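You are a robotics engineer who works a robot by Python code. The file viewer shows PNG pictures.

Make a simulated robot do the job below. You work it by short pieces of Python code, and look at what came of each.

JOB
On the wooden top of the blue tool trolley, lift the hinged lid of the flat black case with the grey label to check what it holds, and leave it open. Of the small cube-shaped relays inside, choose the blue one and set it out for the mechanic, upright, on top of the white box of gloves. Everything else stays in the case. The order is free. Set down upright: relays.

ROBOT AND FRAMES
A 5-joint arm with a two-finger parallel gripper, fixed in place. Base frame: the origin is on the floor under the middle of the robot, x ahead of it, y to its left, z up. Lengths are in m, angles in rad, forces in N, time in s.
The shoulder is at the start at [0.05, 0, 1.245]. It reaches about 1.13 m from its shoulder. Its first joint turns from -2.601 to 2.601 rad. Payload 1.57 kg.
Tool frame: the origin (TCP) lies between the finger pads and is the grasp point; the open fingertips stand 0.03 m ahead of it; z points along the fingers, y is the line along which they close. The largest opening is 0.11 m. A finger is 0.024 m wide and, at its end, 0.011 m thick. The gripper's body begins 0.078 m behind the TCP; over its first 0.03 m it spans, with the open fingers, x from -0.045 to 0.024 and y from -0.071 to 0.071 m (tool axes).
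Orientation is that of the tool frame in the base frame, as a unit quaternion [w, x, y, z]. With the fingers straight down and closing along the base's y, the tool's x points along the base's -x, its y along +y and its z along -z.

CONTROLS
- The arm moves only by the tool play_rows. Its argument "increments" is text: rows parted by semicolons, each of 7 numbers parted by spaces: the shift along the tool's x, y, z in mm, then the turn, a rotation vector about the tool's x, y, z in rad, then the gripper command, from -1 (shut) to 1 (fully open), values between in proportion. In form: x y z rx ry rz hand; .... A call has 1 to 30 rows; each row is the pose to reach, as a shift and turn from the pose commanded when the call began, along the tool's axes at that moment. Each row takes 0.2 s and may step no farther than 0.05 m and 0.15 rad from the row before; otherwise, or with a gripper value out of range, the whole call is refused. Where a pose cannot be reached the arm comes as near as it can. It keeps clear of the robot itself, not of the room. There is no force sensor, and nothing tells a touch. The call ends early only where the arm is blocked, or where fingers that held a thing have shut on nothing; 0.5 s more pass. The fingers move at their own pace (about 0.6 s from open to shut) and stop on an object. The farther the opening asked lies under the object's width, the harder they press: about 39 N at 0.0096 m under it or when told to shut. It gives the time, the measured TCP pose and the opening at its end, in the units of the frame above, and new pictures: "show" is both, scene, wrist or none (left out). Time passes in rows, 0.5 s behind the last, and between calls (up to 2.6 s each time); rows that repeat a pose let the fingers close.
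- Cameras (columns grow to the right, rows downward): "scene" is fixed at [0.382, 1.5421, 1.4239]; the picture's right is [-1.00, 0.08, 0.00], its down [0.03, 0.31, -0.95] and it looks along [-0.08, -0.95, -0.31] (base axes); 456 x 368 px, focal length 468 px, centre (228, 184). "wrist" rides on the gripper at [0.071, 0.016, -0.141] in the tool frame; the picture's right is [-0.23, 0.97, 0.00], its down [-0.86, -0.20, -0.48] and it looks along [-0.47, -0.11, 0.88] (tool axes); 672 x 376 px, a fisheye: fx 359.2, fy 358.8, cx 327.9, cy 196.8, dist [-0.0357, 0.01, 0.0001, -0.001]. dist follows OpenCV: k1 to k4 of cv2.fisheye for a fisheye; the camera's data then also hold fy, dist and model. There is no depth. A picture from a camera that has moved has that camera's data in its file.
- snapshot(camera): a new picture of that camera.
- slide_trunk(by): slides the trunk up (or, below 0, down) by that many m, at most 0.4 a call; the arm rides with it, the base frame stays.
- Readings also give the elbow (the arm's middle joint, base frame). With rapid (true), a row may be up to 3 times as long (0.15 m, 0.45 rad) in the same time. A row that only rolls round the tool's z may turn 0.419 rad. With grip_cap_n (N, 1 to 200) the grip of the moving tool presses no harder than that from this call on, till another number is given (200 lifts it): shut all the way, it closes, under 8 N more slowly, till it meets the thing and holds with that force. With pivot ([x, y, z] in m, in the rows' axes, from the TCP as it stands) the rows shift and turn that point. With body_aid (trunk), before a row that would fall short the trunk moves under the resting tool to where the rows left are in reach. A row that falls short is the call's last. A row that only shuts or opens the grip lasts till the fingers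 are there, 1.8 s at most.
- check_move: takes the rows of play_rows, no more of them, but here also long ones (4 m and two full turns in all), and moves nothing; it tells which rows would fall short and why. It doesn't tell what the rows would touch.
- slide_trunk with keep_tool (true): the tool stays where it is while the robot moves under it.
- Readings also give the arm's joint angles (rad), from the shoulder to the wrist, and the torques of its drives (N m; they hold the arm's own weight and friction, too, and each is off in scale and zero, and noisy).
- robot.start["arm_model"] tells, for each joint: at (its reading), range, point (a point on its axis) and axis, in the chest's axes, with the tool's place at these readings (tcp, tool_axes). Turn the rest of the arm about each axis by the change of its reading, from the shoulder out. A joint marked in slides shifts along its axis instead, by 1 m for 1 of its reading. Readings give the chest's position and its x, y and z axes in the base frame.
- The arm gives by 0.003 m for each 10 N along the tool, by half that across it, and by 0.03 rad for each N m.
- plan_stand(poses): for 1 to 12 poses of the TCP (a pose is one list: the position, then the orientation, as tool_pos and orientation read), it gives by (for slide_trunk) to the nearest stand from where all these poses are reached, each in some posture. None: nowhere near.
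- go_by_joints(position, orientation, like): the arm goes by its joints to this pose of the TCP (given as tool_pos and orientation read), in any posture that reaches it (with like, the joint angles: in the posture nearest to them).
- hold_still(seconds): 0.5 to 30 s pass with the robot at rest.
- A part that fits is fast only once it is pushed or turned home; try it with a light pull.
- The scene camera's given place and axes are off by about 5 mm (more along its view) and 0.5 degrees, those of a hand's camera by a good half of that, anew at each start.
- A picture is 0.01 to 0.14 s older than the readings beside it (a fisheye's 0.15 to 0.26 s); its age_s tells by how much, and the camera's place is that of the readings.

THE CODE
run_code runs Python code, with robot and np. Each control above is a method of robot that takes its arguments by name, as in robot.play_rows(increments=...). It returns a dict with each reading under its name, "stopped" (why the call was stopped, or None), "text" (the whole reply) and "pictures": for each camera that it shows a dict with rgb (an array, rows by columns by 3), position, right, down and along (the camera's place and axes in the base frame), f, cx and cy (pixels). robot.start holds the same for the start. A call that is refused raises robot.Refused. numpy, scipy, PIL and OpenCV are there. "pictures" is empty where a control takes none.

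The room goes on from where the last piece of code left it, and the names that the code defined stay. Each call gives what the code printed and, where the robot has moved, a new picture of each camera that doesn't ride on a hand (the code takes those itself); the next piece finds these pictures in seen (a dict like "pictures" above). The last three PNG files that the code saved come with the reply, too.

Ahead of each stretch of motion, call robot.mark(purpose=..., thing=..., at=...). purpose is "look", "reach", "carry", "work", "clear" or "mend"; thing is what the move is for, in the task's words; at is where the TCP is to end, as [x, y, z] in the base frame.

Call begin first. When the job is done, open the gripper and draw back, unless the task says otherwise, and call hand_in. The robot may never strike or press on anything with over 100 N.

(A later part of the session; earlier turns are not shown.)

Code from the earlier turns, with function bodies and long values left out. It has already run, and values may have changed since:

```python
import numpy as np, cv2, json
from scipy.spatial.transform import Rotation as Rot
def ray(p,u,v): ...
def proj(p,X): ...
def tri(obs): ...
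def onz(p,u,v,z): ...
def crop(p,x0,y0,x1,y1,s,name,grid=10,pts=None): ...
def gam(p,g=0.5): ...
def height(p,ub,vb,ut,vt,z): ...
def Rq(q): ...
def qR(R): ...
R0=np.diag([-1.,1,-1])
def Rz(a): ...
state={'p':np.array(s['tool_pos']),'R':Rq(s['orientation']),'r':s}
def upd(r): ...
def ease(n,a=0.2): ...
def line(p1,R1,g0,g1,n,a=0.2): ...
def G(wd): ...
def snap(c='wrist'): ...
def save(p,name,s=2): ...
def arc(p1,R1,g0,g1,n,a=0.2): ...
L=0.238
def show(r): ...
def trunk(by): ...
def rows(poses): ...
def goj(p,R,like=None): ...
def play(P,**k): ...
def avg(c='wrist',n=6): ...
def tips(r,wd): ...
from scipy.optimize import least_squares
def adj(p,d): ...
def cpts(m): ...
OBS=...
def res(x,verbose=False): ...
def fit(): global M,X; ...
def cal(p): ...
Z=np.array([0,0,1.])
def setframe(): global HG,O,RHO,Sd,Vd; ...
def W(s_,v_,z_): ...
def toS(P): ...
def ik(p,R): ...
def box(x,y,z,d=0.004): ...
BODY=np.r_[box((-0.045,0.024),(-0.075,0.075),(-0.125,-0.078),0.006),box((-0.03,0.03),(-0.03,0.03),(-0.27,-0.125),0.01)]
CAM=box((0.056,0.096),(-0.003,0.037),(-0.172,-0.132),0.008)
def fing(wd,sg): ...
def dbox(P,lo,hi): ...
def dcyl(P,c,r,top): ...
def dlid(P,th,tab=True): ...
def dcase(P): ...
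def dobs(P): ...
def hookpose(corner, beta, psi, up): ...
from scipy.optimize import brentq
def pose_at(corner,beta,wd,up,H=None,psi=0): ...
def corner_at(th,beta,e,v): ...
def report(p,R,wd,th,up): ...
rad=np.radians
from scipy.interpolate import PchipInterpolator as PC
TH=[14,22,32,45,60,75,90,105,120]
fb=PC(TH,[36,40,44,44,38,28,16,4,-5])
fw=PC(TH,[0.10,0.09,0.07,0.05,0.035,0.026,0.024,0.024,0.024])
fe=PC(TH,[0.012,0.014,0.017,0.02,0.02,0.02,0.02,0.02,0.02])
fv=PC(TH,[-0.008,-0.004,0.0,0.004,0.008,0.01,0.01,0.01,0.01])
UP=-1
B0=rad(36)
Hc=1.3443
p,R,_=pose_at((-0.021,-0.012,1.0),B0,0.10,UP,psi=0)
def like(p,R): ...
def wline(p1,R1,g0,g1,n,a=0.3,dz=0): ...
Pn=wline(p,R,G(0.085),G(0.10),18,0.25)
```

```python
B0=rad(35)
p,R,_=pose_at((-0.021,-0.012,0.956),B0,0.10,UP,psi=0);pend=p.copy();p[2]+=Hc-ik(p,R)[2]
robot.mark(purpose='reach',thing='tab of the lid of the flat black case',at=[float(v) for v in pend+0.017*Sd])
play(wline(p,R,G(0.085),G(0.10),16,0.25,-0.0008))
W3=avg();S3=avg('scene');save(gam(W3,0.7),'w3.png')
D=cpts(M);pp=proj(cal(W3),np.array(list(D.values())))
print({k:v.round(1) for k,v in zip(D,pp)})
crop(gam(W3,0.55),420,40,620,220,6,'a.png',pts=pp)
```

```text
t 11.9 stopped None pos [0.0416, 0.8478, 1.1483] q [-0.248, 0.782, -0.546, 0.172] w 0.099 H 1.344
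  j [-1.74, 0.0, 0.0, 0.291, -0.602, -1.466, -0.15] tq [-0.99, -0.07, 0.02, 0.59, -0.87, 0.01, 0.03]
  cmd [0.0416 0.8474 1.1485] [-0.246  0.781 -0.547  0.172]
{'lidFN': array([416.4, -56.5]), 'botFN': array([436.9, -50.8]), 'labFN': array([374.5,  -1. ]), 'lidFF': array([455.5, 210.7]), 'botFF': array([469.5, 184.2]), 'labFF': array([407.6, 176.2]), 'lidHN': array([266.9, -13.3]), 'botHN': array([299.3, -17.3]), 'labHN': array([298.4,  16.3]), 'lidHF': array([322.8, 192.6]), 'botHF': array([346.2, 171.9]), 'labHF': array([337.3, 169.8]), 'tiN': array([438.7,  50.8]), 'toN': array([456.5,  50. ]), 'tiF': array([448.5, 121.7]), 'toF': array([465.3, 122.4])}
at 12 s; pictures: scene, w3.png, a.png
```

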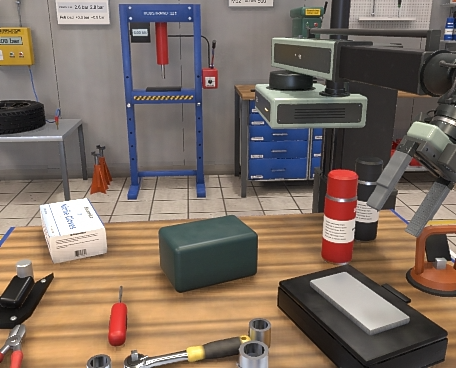

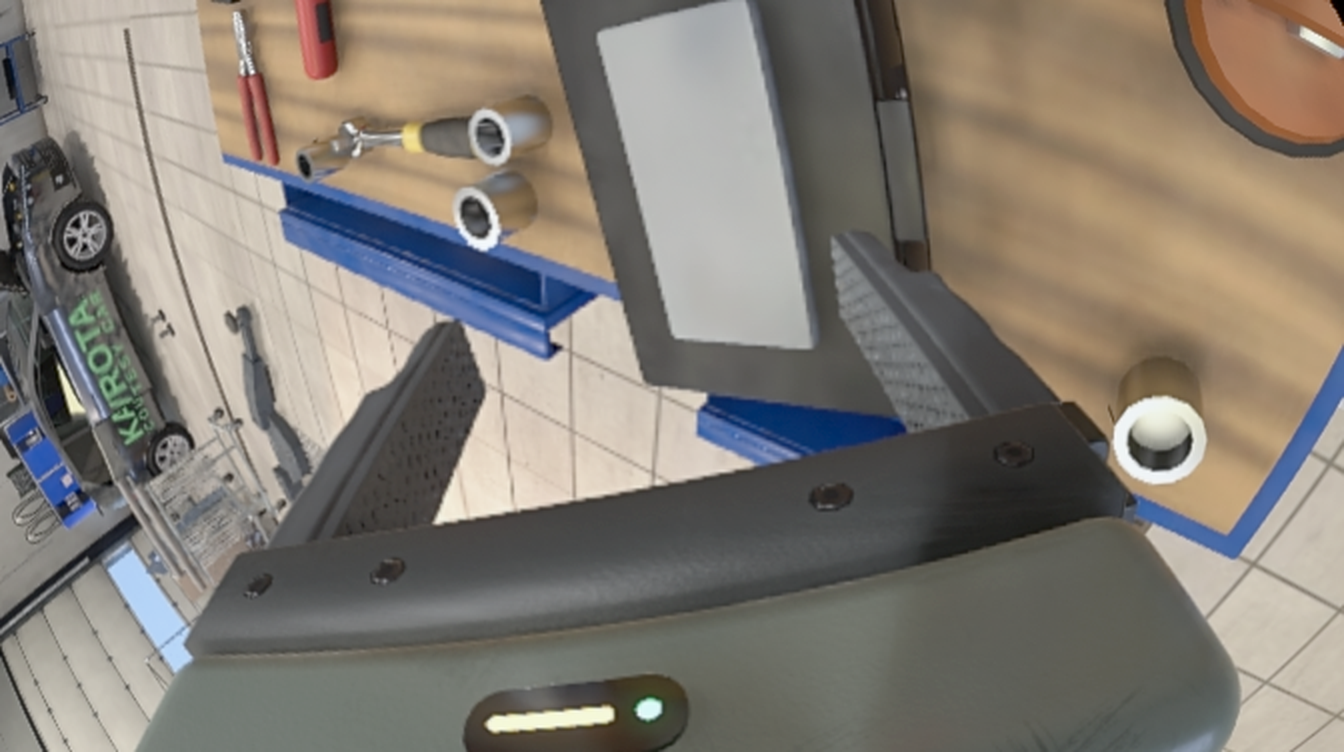

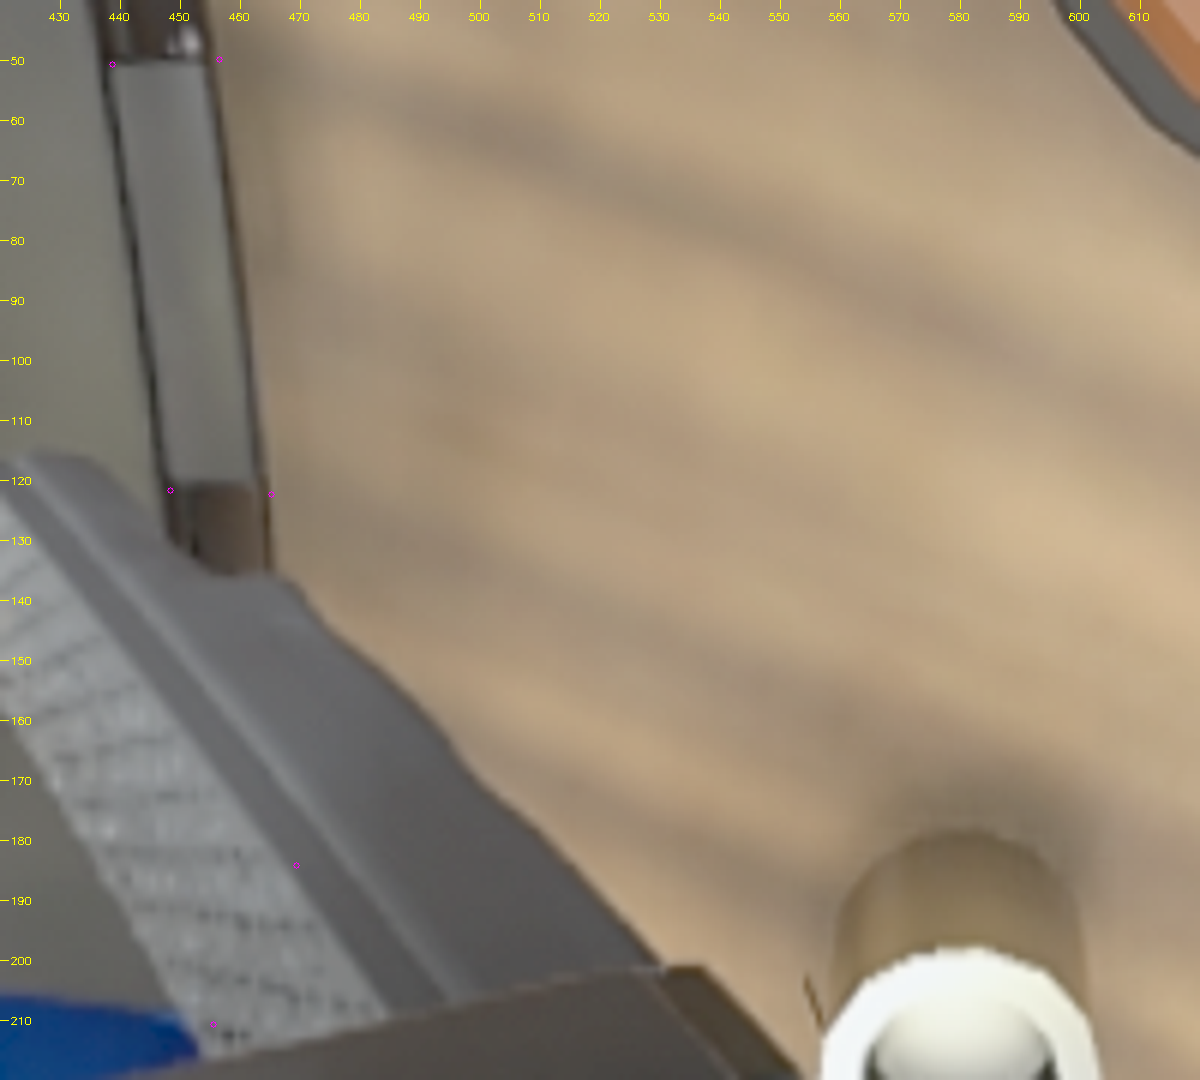

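```python
print('socket',onz(cal(W3),580,199,0.931))
OBS.append((W3,dict(lidHF=(323,191.5),labFF=(406,174.5),labHN=(298.5,15.8),labHF=(337,169),tiN=(437.3,50.3),toN=(454.5,49.8),tiF=(447,120),toF=(463.3,120.3))))
fit();setframe()
def corner_now(wd):
    r=state['r'];R=Rq(r['orientation']);return toS(np.array([np.array(r['tool_pos'])+R@[sx*0.012,wd/2,0.03] for sx in(1,-1)]))
print(corner_now(0.099))
by=pend[2]-state['p'][2];print(by)
trunk(by)
print(corner_now(0.099))
W4=avg();S4=avg('scene');save(gam(W4,0.6),'w4.png')
D=cpts(M);pp=proj(cal(W4),np.array(list(D.values())))
crop(gam(W4,0.55),330,0,530,180,6,'a.png',pts=pp)
crop(gam(S4,0.6),300,130,456,368,5,'b.png')
```

```text
socket [-0.1165  0.9185  0.931 ]
0 lidFN [0.  0.3]; 0 lidHN [-0.1 -0.2]; 0 lidFF [ 0.3 -0.2]; 0 lidHF [0.2 0.2]; 0 labFN [-0.4  0.6]; 0 labFF [-0.5 -0.1]; 0 labHN [ 0.3 -0.1]; 0 labHF [ 0.  -0.1]; 0 botHN [ 0.3 -0. ]; 0 botFF [-0.9 -0.6]; 0 toN [-0.3  0.5]; 0 toF [0.3 1. ]; 1 lidFN [-0.6  0.4]; 1 lidHN [-0.6  0.1]; 1 labFN [ 0.1 -0.1]; 1 labFF [0.5 0.1]; 1 labHN [ 0.2 -0.4]; 1 tiN [ 0.3 -0.3]; 2 lidFN [-0.9  0.3]; 2 lidFF [-0.3 -1.1]; 2 tiN [ 0.5 -0.5]; 2 tiF [0.3 0.4]; 2 toN [ 0.5 -0.3]; 2 toF [-0.3  0.6]; 2 botFN [0.9 0.3]; 2 botFF [-0.8  0.7]; 3 lidHF [-0.5  0. ]; 3 labFF [0.5 0.3]; 3 labHN [-0.6 -0.1]; 3 labHF [-0.1 -0.4]; 3 tiN [-0.  -0.1]; 3 toN [ 0.3 -0.5]; 3 tiF [0.1 0.3]; 3 toF [0.3 0.6]; f [ 0.2 -0.3]; f [-0.  -0.2]; f [-0.8 -0.6]; f [ 0.7 -1.2]; f [ 0.5 -0.3]; f [ 0.4 -0.3]; f [-1.   0.6]; f [-0.1  1.6]; f [-0.6  0.3]; f [-0.4  0.1]; f [-0.5 -0.3]; f [-0.2 -0. ]; f [-0.5  0.2]; f [ 0.7 -0.5]; f [ 1.3 -0.5]; f [ 0.9 -0.8]; f [ 1.1 -0.6]; 
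[ 0.0024  0.0004 -0.002  -0.0051 -0.003   0.0013] [ 0.0006 -0.0028  0.0126 -0.0035  0.0003  0.0052]
{'cx': (0.1133, 0.0005), 'cy': (0.8735, 0.0005), 'zl': (0.9837, 0.0008), 'yaw': (0.3498, 0.0029), 'a': (0.0786, 0.0004), 'b': (0.1184, 0.0005), 'tw': (0.0146, 0.0003), 'tl': (0.0299, 0.0002), 'la': (0.0388, 0.0003), 'lb': (0.0786, 0.0004), 'lh': (0.013, 0.0005), 'zt': (0.9323, 0.0011), 'fw': (0.0111, 0.0002)}
lidFN [0.08   0.7354 0.9837]
lidFF [-0.0011  0.9578  0.9837]
lidHN [0.2276 0.7892 0.9837]
lidHF [0.1465 1.0116 0.9837]
tiN [0.0497 0.8185 0.9837]
toN [0.036  0.8135 0.9837]
tiF [0.0292 0.8746 0.9837]
toF [0.0155 0.8696 0.9837]
[[-0.0208 -0.0115  1.0953]
 [-0.0208  0.0125  1.0953]]
-0.13928861685377814
t 14.0 stopped None pos [0.0423, 0.8473, 1.0103] q [-0.247, 0.781, -0.547, 0.172] w 0.099 H 1.2047
  j [-1.74, 0.0, 0.0, 0.291, -0.602, -1.468, -0.148] tq [0.44, -0.05, 0.02, 0.39, -0.71, 0.09, -0.03]
  cmd [0.0416 0.8474 1.0093] [-0.246  0.781 -0.547  0.172]
[[-0.0204 -0.0122  0.9573]
 [-0.0204  0.0118  0.9573]]
at 14 s; pictures: scene, w4.png, a.png, b.png
```

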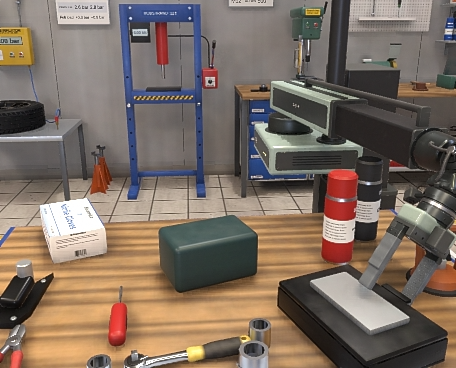

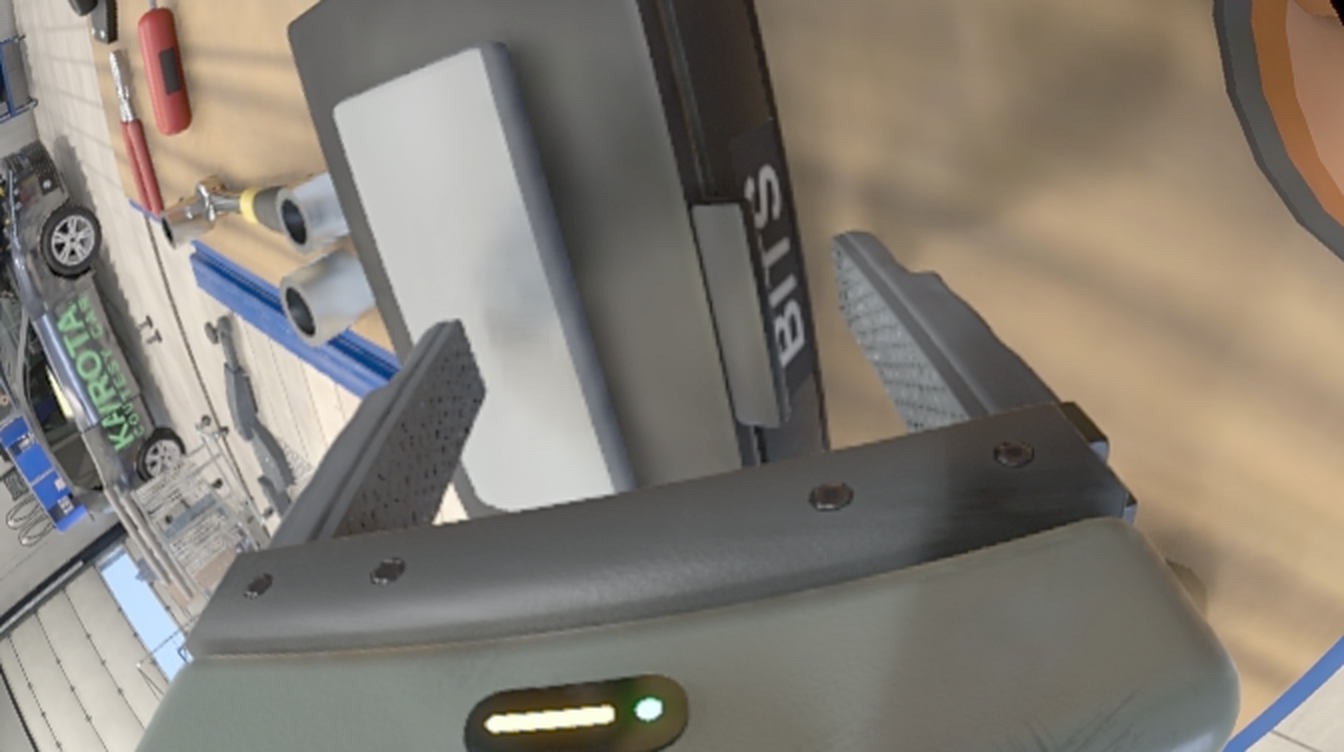

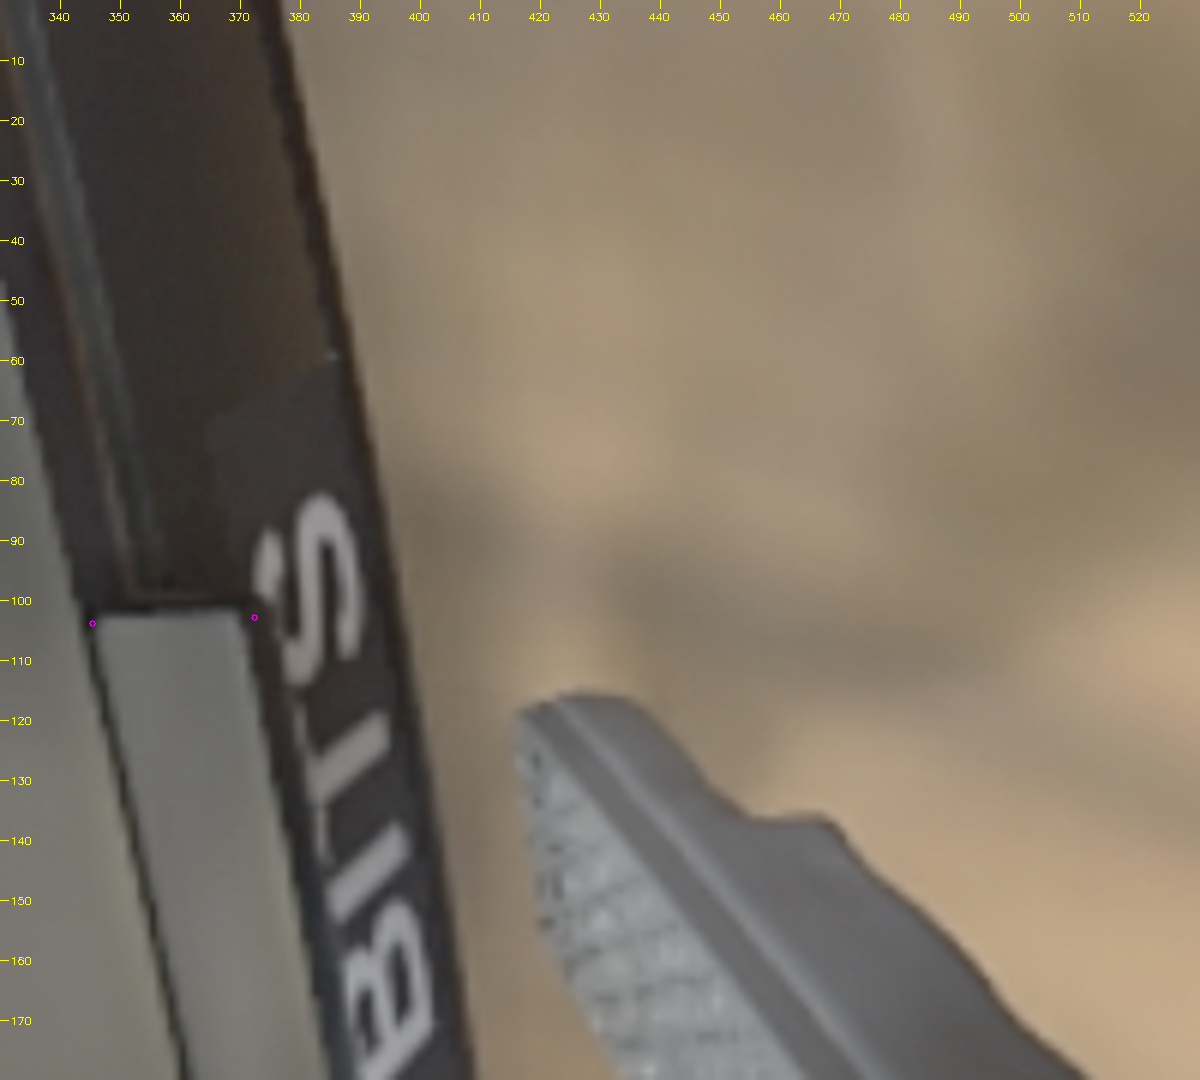

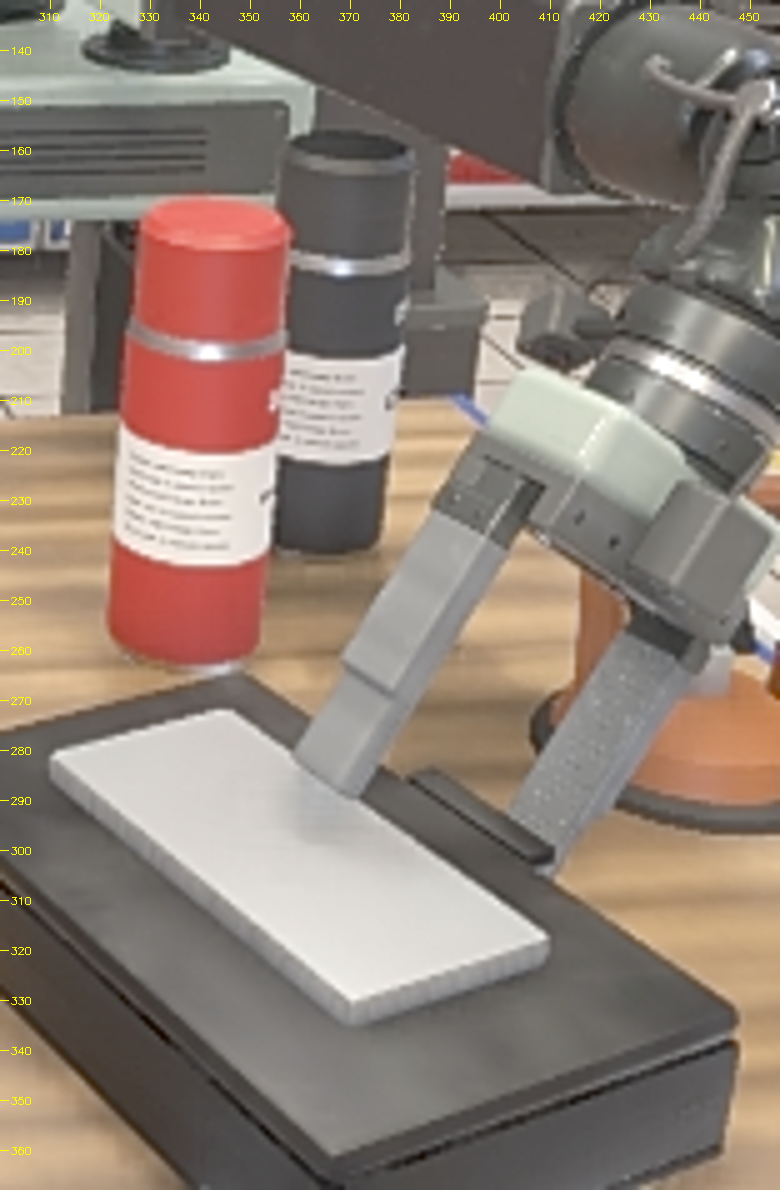

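```python
play(line(state['p']+0.0175*Sd,state['R'],G(0.10),G(0.10),4,0.5))
print(corner_now(0.099))
robot.mark(purpose='work',thing='hinged lid of the flat black case',at=[0.21,0.89,1.15])
trunk(0.051)
print(corner_now(0.099))
W5=avg();S5=avg('scene');save(gam(W5,0.6),'w5.png')
crop(gam(S5,0.6),265,190,456,368,6,'b.png')
```

```text
t 15.0 stopped None pos [0.0576, 0.8516, 1.0098] q [-0.246, 0.782, -0.547, 0.171] w 0.099 H 1.2047
  j [-1.719, 0.0, 0.0, 0.295, -0.599, -1.457, -0.166] tq [0.11, -0.08, 0.03, -0.12, -0.88, 0.17, -0.03]
  cmd [0.058  0.8534 1.0093] [-0.246  0.781 -0.547  0.172]
[[-0.0047 -0.0134  0.9569]
 [-0.0047  0.0106  0.9569]]
t 16.1 stopped None pos [0.0574, 0.8527, 1.0602] q [-0.246, 0.782, -0.547, 0.171] w 0.099 H 1.2559
  j [-1.719, 0.0, 0.0, 0.295, -0.6, -1.456, -0.166] tq [-0.03, -0.07, 0.02, 0.34, -0.85, 0.1, 0.0]
  cmd [0.058  0.8534 1.0603] [-0.246  0.781 -0.547  0.172]
[[-0.0045 -0.0123  1.0073]
 [-0.0045  0.0117  1.0073]]
at 16 s; pictures: scene, w5.png, b.png
```

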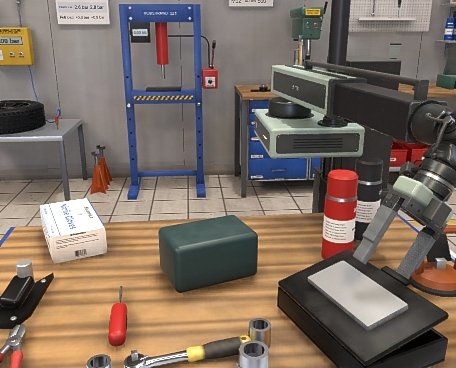

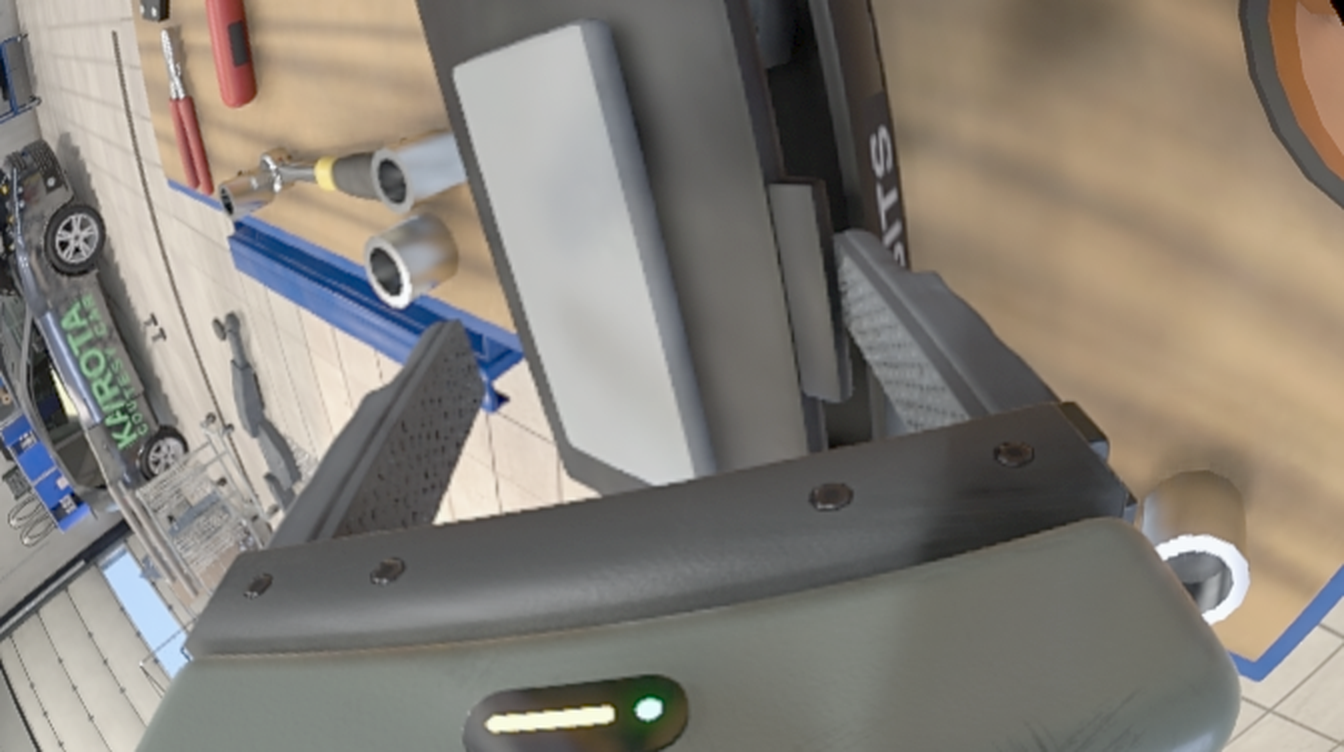

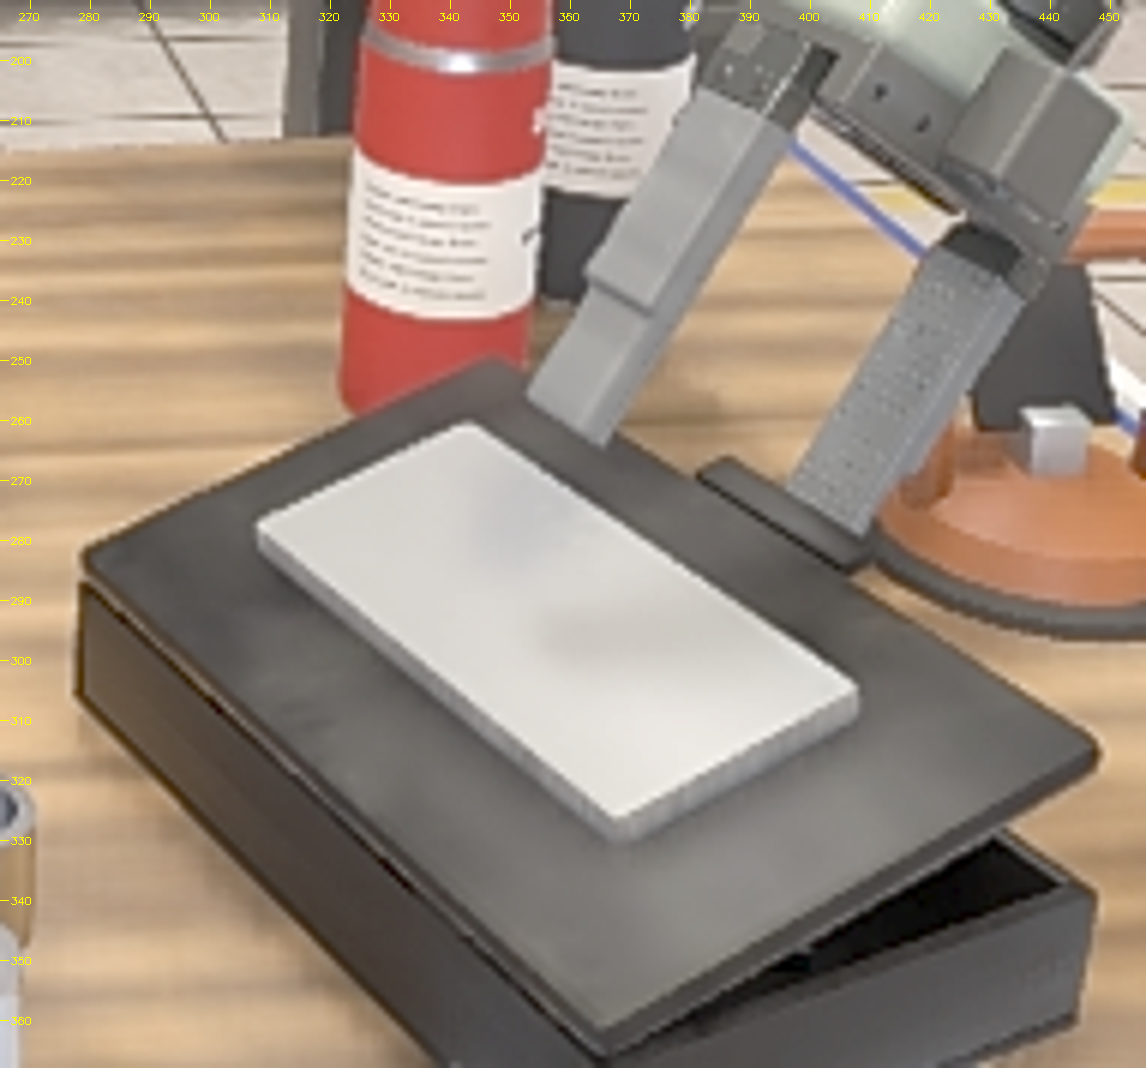

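```python
def lidpts(th,hg=None,sh=(0,0)):
    hg=HG if hg is None else hg;D=cpts(M);out={}
    for k,P in D.items():
        q=toS(P)[0]
        if k[:3]!='bot':
            a=hg[0]-q[0];b=q[2]-hg[1]
            q=np.array([hg[0]-a*np.cos(th)+b*np.sin(th),q[1],hg[1]+a*np.sin(th)+b*np.cos(th)])
        out[k]=W(q[0]+sh[0],q[1]+sh[1],q[2])
    return out
ob=[(S5,dict(lidFN=(347.5,248.8),lidHN=(278.3,282),lidFF=(449,314.3),lidHF=(365.5,361.5),labFN=(343.3,259.8),labFF=(408.5,304.5),labHN=(307.3,277.3),labHF=(368.3,326.5),toN=(386.3,265.7),toF=(410.7,281))),
(W5,dict(tiN=(383.5,92),toN=(406,92),tiF=(402.5,196),labFN=(290,10),labHN=(226.5,34)))]
def rr(x):
    D=lidpts(x[0],sh=x[1:3]);return np.concatenate([proj(cal(p),D[k])[0]-uv for p,o in ob for k,uv in o.items()])
so=least_squares(rr,[0.2,0,0]);print(np.degrees(so.x[0]),so.x[1:],so.fun.round(1))
print(HG+RHO*np.array([-np.cos(so.x[0]),np.sin(so.x[0])]))
crop(gam(W5,0.5),360,70,480,220,7,'a.png',pts=proj(cal(W5),np.array(list(lidpts(so.x[0],sh=so.x[1:]).values()))))
```

```text
12.562713925319585 [ 0.0008 -0.0012] [-0.5 -0.3 -0.8 -0.2 -0.4 -1.5 -0.4  0.  -0.6 -0.  -0.7 -0.8 -0.2 -0.2
 -0.7 -0.5 -0.8 -0.1  0.4  0.2  0.2 -1.   1.9 -0.1 -0.5  0.6 -0.2  1.8
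 -0.6  0.6]
[-0.0105  1.017 ]
at 16 s; pictures: a.png
```

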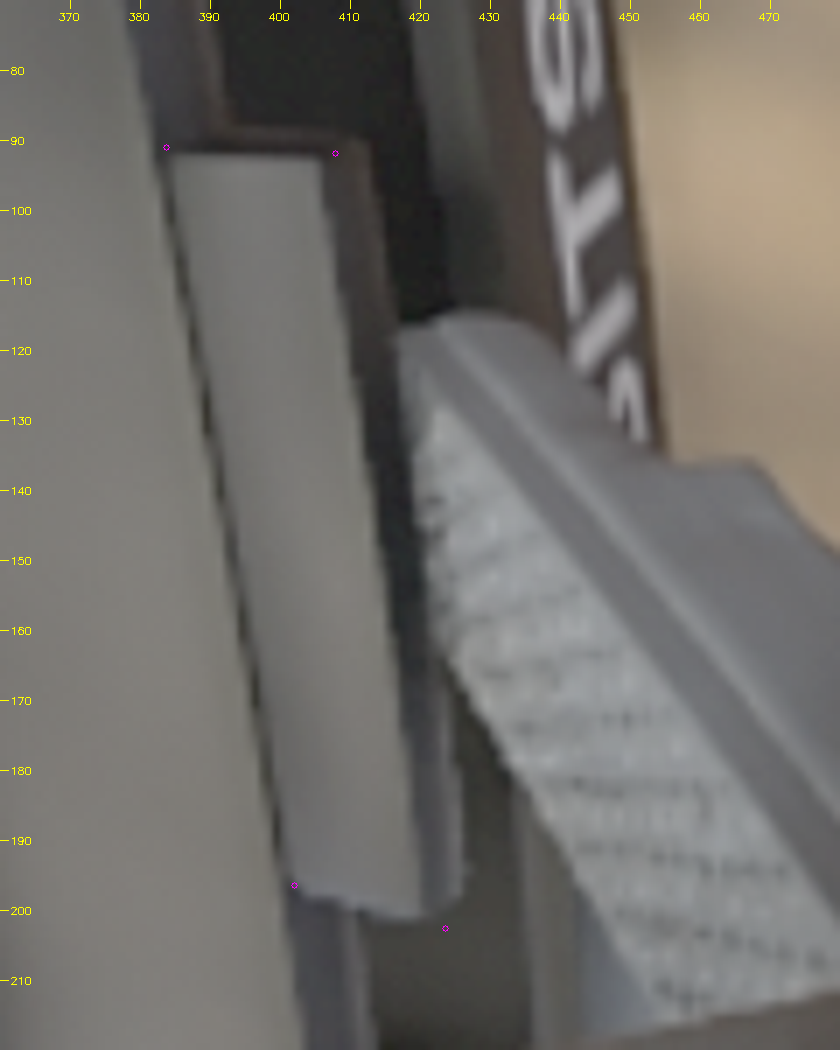

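```python
HG[1]=M['zl']-0.006
c0=toS(state['p']+state['R']@[0.012,0.05,0.03])[0];Hh=ik(state['p'],state['R'])[2]
so=least_squares(lambda x:np.array(corner_at(x[0],B0,x[1],0))[[0,2]]-c0[[0,2]],[0.2,0.01],xtol=1e-14,gtol=1e-14);t0,e0=np.degrees(so.x[0]),so.x[1];print(c0,Hh,t0,e0)
TH=[t0,22,32,45,60,75,90,105,120]
fb=PC(TH,[35,41,45,45,38,28,16,4,-5]);fw=PC(TH,[0.10,0.10,0.085,0.062,0.042,0.03,0.026,0.026,0.026])
fe=PC(TH,[e0,e0+0.002,e0+0.005,0.021,0.022,0.022,0.022,0.022,0.022]);fv=PC(TH,[c0[1],-0.012,-0.011,-0.006,0.0,0.004,0.006,0.006,0.006])
def lidpose(t):
    b=rad(float(fb(t)));wd=float(fw(t))
    p,R,ps=pose_at(corner_at(rad(t),b,float(fe(t)),float(fv(t))),b,wd,UP,H=Hh);return p,R,G(wd),t,ps
def resample(D,n,a=0.2):
    c=np.r_[0,np.cumsum([np.hypot(np.linalg.norm(D[i+1][0]-D[i][0])/0.012,Rot.from_matrix(D[i][1].T@D[i+1][1]).magnitude()/0.07) for i in range(len(D)-1)])];out=[]
    for u in ease(n,a)*c[-1]:
        i=min(np.searchsorted(c,u,side='right')-1,len(D)-2);f=(u-c[i])/(c[i+1]-c[i]);A,B=D[i],D[i+1]
        R=A[1]@Rot.from_rotvec(f*Rot.from_matrix(A[1].T@B[1]).as_rotvec()).as_matrix()
        w_=(A[0]-L*A[1][:,2])*(1-f)+f*(B[0]-L*B[1][:,2]);out.append((w_+L*R[:,2],R,A[2]*(1-f)+B[2]*f,A[3]*(1-f)+B[3]*f))
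    return out
Dn=[(state['p'],state['R'],G(0.1),t0)]+[lidpose(t) for t in t0+(90-t0)*np.linspace(0.02,1,200)**2]
A_=resample(Dn,30,0.15)
for p,R,g,t in A_:
    wd=(g+1)/2*0.11;print('%.1f'%t,toS(p+R@[0.012,wd/2,0.03])[0],report(p,R,wd,rad(t),UP))
for dz in (-0.003,-0.002,-0.001,0,0.001,0.002,0.003):
    print(dz,robot.check_move(increments=rows([(p+Z*dz*min(1,(i+1)/15),R,g) for i,(p,R,g,t) in enumerate(A_)]))['text'][:150])
```

```text
[-0.004 -0.012  1.007] 1.255210757482355 12.90073627491954 0.01098280110537396
12.9 [-0.0039 -0.012   1.0069]  98.446   0.813   1.255  -0.600  -1.447  -0.167 | body-lid 0.094 cans 0.105 suct 0.058 hook-lid 0.0006 hook-case 0.0263 other-lid 0.0498
12.9 [-0.0038 -0.012   1.0068]  98.355   0.807   1.255  -0.596  -1.423  -0.168 | body-lid 0.094 cans 0.101 suct 0.058 hook-lid 0.0003 hook-case 0.0262 other-lid 0.0497
12.9 [-0.0038 -0.012   1.0069]  98.199   0.797   1.255  -0.589  -1.382  -0.172 | body-lid 0.093 cans 0.094 suct 0.057 hook-lid 0.0000 hook-case 0.0263 other-lid 0.0498
13.3 [-0.0036 -0.012   1.0081]  98.019   0.782   1.255  -0.583  -1.325  -0.176 | body-lid 0.092 cans 0.085 suct 0.056 hook-lid 0.0001 hook-case 0.0272 other-lid 0.0507
14.6 [-0.0024 -0.012   1.0117]  97.871   0.765   1.255  -0.588  -1.256  -0.180 | body-lid 0.091 cans 0.075 suct 0.057 hook-lid 0.0000 hook-case 0.0298 other-lid 0.0534
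16.3 [-0.0006 -0.012   1.0167]  97.748   0.748   1.255  -0.598  -1.191  -0.183 | body-lid 0.090 cans 0.065 suct 0.059 hook-lid 0.0000 hook-case 0.0336 other-lid 0.0569
18.4 [ 0.0018 -0.012   1.0225]  97.590   0.734   1.255  -0.611  -1.129  -0.187 | body-lid 0.089 cans 0.056 suct 0.061 hook-lid 0.0000 hook-case 0.0385 other-lid 0.0607
20.7 [ 0.0047 -0.012   1.0288]  97.338   0.720   1.255  -0.623  -1.068  -0.192 | body-lid 0.088 cans 0.047 suct 0.065 hook-lid 0.0000 hook-case 0.0442 other-lid 0.0644
23.3 [ 0.0083 -0.012   1.0357]  96.991   0.707   1.255  -0.632  -1.008  -0.201 | body-lid 0.087 cans 0.039 suct 0.070 hook-lid 0.0001 hook-case 0.0507 other-lid 0.0676
26.9 [ 0.0139 -0.0117  1.045 ]  96.816   0.697   1.255  -0.656  -0.957  -0.204 | body-lid 0.086 cans 0.034 suct 0.074 hook-lid 0.0000 hook-case 0.0598 other-lid 0.0680
31.0 [ 0.0211 -0.0111  1.0551]  96.316   0.686   1.255  -0.663  -0.899  -0.216 | body-lid 0.084 cans 0.029 suct 0.080 hook-lid 0.0000 hook-case 0.0697 other-lid 0.0657
34.4 [ 0.0275 -0.0104  1.0628]  95.251   0.676   1.255  -0.633  -0.829  -0.247 | body-lid 0.081 cans 0.024 suct 0.087 hook-lid 0.0000 hook-case 0.0774 other-lid 0.0634
38.4 [ 0.0359 -0.0089  1.071 ]  94.057   0.668   1.255  -0.596  -0.762  -0.286 | body-lid 0.075 cans 0.023 suct 0.095 hook-lid 0.0000 hook-case 0.0856 other-lid 0.0601
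42.6 [ 0.0452 -0.007   1.0794]  92.797   0.662   1.255  -0.551  -0.700  -0.331 | body-lid 0.070 cans 0.025 suct 0.104 hook-lid 0.0000 hook-case 0.0940 other-lid 0.0569
46.8 [ 0.0542 -0.0053  1.0875]  91.460   0.657   1.255  -0.493  -0.641  -0.388 | body-lid 0.066 cans 0.029 suct 0.113 hook-lid 0.0000 hook-case 0.1021 other-lid 0.0543
50.5 [ 0.0616 -0.0037  1.0935]  89.904   0.654   1.255  -0.394  -0.587  -0.467 | body-lid 0.061 cans 0.037 suct 0.122 hook-lid 0.0000 hook-case 0.1082 other-lid 0.0483
53.7 [ 0.0684 -0.0024  1.0985]  88.291   0.652   1.255  -0.272  -0.544  -0.563 | body-lid 0.056 cans 0.047 suct 0.131 hook-lid 0.0000 hook-case 0.1135 other-lid 0.0433
56.9 [ 0.0754 -0.0011  1.1031]  86.686   0.651   1.255  -0.135  -0.513  -0.669 | body-lid 0.052 cans 0.057 suct 0.140 hook-lid 0.0000 hook-case 0.1184 other-lid 0.0388
60.3 [0.083  0.0001 1.1077]  85.114   0.653   1.255   0.007  -0.494  -0.778 | body-lid 0.048 cans 0.067 suct 0.150 hook-lid 0.0000 hook-case 0.1233 other-lid 0.0346
63.8 [0.0911 0.0012 1.112 ]  83.591   0.655   1.255   0.146  -0.487  -0.884 | body-lid 0.044 cans 0.078 suct 0.161 hook-lid 0.0000 hook-case 0.1280 other-lid 0.0306
67.3 [0.0994 0.0022 1.1158]  82.130   0.659   1.255   0.278  -0.490  -0.979 | body-lid 0.041 cans 0.088 suct 0.171 hook-lid 0.0000 hook-case 0.1321 other-lid 0.0270
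70.8 [0.1079 0.0031 1.119 ]  80.737   0.664   1.255   0.396  -0.502  -1.058 | body-lid 0.038 cans 0.097 suct 0.181 hook-lid 0.0000 hook-case 0.1357 other-lid 0.0239
74.2 [0.1164 0.0039 1.1217]  79.413   0.670   1.255   0.497  -0.520  -1.120 | body-lid 0.036 cans 0.105 suct 0.192 hook-lid 0.0000 hook-case 0.1388 other-lid 0.0216
77.6 [0.1249 0.0045 1.1239]  78.159   0.676   1.255   0.583  -0.543  -1.165 | body-lid 0.034 cans 0.112 suct 0.202 hook-lid 0.0000 hook-case 0.1414 other-lid 0.0199
80.9 [0.1334 0.0051 1.1255]  76.982   0.683   1.255   0.654  -0.568  -1.194 | body-lid 0.033 cans 0.120 suct 0.211 hook-lid 0.0000 hook-case 0.1435 other-lid 0.0184
84.2 [0.1419 0.0056 1.1266]  75.871   0.690   1.255   0.713  -0.596  -1.209 | body-lid 0.031 cans 0.129 suct 0.221 hook-lid 0.0000 hook-case 0.1450 other-lid 0.0173
86.7 [0.1486 0.0059 1.1271]  75.047   0.696   1.255   0.750  -0.619  -1.214 | body-lid 0.031 cans 0.135 suct 0.228 hook-lid 0.0000 hook-case 0.1459 other-lid 0.0166
88.5 [0.1533 0.006  1.1273]  74.476   0.701   1.255   0.773  -0.635  -1.213 | body-lid 0.030 cans 0.140 suct 0.234 hook-lid 0.0000 hook-case 0.1464 other-lid 0.0162
89.6 [0.1562 0.006  1.1274]  74.140   0.704   1.255   0.786  -0.645  -1.212 | body-lid 0.030 cans 0.143 suct 0.237 hook-lid 0.0000 hook-case 0.1466 other-lid 0.0161
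90.0 [0.1571 0.006  1.1274]  74.028   0.704   1.255   0.790  -0.648  -1.211 | body-lid 0.030 cans 0.144 suct 0.238 hook-lid -0.0000 hook-case 0.1467 other-lid 0.0161
-0.003 every row is in reach
-0.002 every row is in reach
-0.001 every row is in reach
0 every row is in reach
0.001 every row is in reach
0.002 every row is in reach
0.003 every row is in reach
at 16 s; pictures: scene
```

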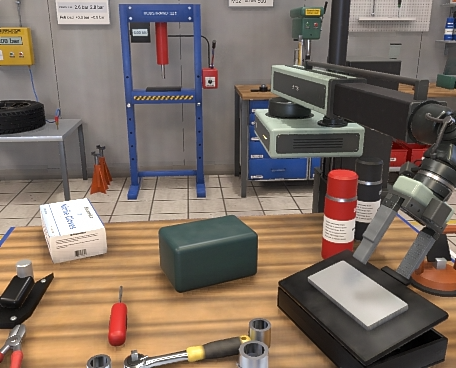

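```python
play([(p,R,g) for p,R,g,t in A_])
print(corner_now(state['r']['grip_width']))
W6=avg();S6=avg('scene');save(gam(W6,0.6),'w6.png')
crop(gam(S6,0.6),215,100,456,368,4,'b.png')
```

```text
t 22.4 stopped None pos [0.1982, 0.8843, 1.1606] q [-0.401, 0.724, -0.423, -0.369] w 0.0273 H 1.2562
  j [-1.288, 0.0, 0.0, 0.182, 0.822, -0.641, -1.227] tq [2.73, -0.06, 0.01, 2.28, -2.63, -1.27, -0.23]
  cmd [0.1979 0.8878 1.1541] [-0.397  0.731 -0.422 -0.361]
[[0.1555 0.0033 1.1343]
 [0.1497 0.0135 1.1552]]
at 22 s; pictures: scene, w6.png, b.png
```

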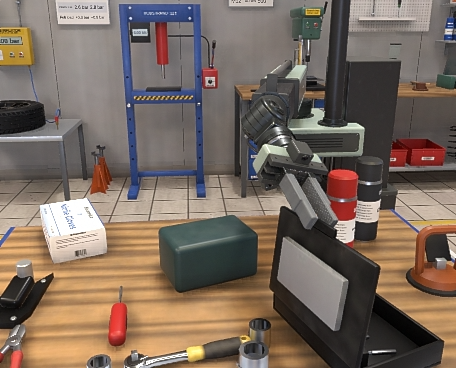

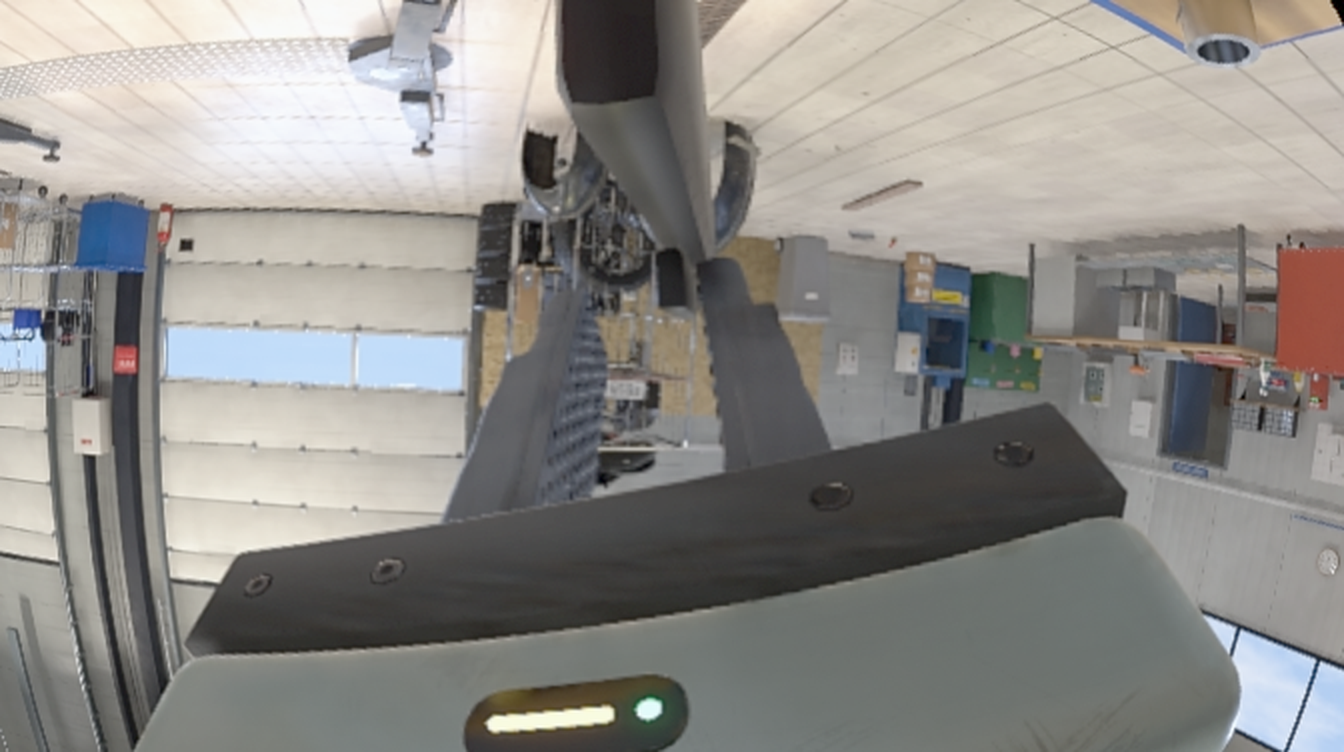

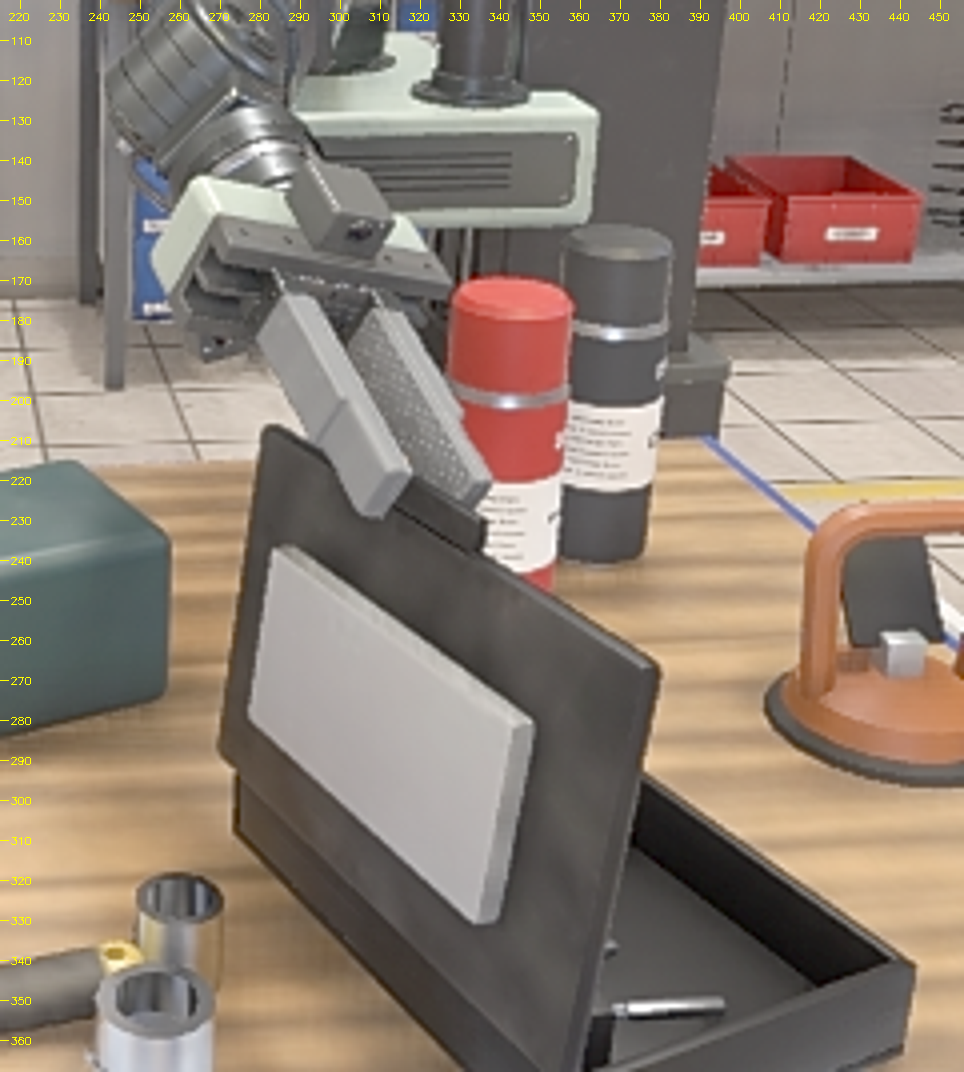

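```python
crop(gam(W6,0.5),270,0,400,190,6,'a.png')
crop(gam(S6,0.5),260,195,390,300,9,'b.png',grid=5)
crop(gam(S6,0.5),320,255,456,368,9,'c.png',grid=5)
print(state['r']['text'])
```

```text
t: 22.4
tool_pos: [0.1982, 0.8843, 1.1606]
orientation: [-0.401, 0.724, -0.423, -0.369]
grip_width: 0.0273
joint angles: [-1.288, 0.0, 0.0, 0.182, 0.822, -0.641, -1.227]
joint torques: [2.73, -0.06, 0.01, 2.28, -2.63, -1.27, -0.23]
elbow: [0.2181, 0.5754, 1.2538]
joints allow a turn about the tool's z of: [4.189, -1.745]
trunk travel left (down, up): [-0.751, 0.219]
chest position: [-0.0, -0.0028, 1.2562]
chest axes: [[1.0, 0.0, 0.0007], [0.0, 1.0, 0.0018], [-0.0007, -0.0018, 1.0]]
at 22 s; pictures: a.png, b.png, c.png
```

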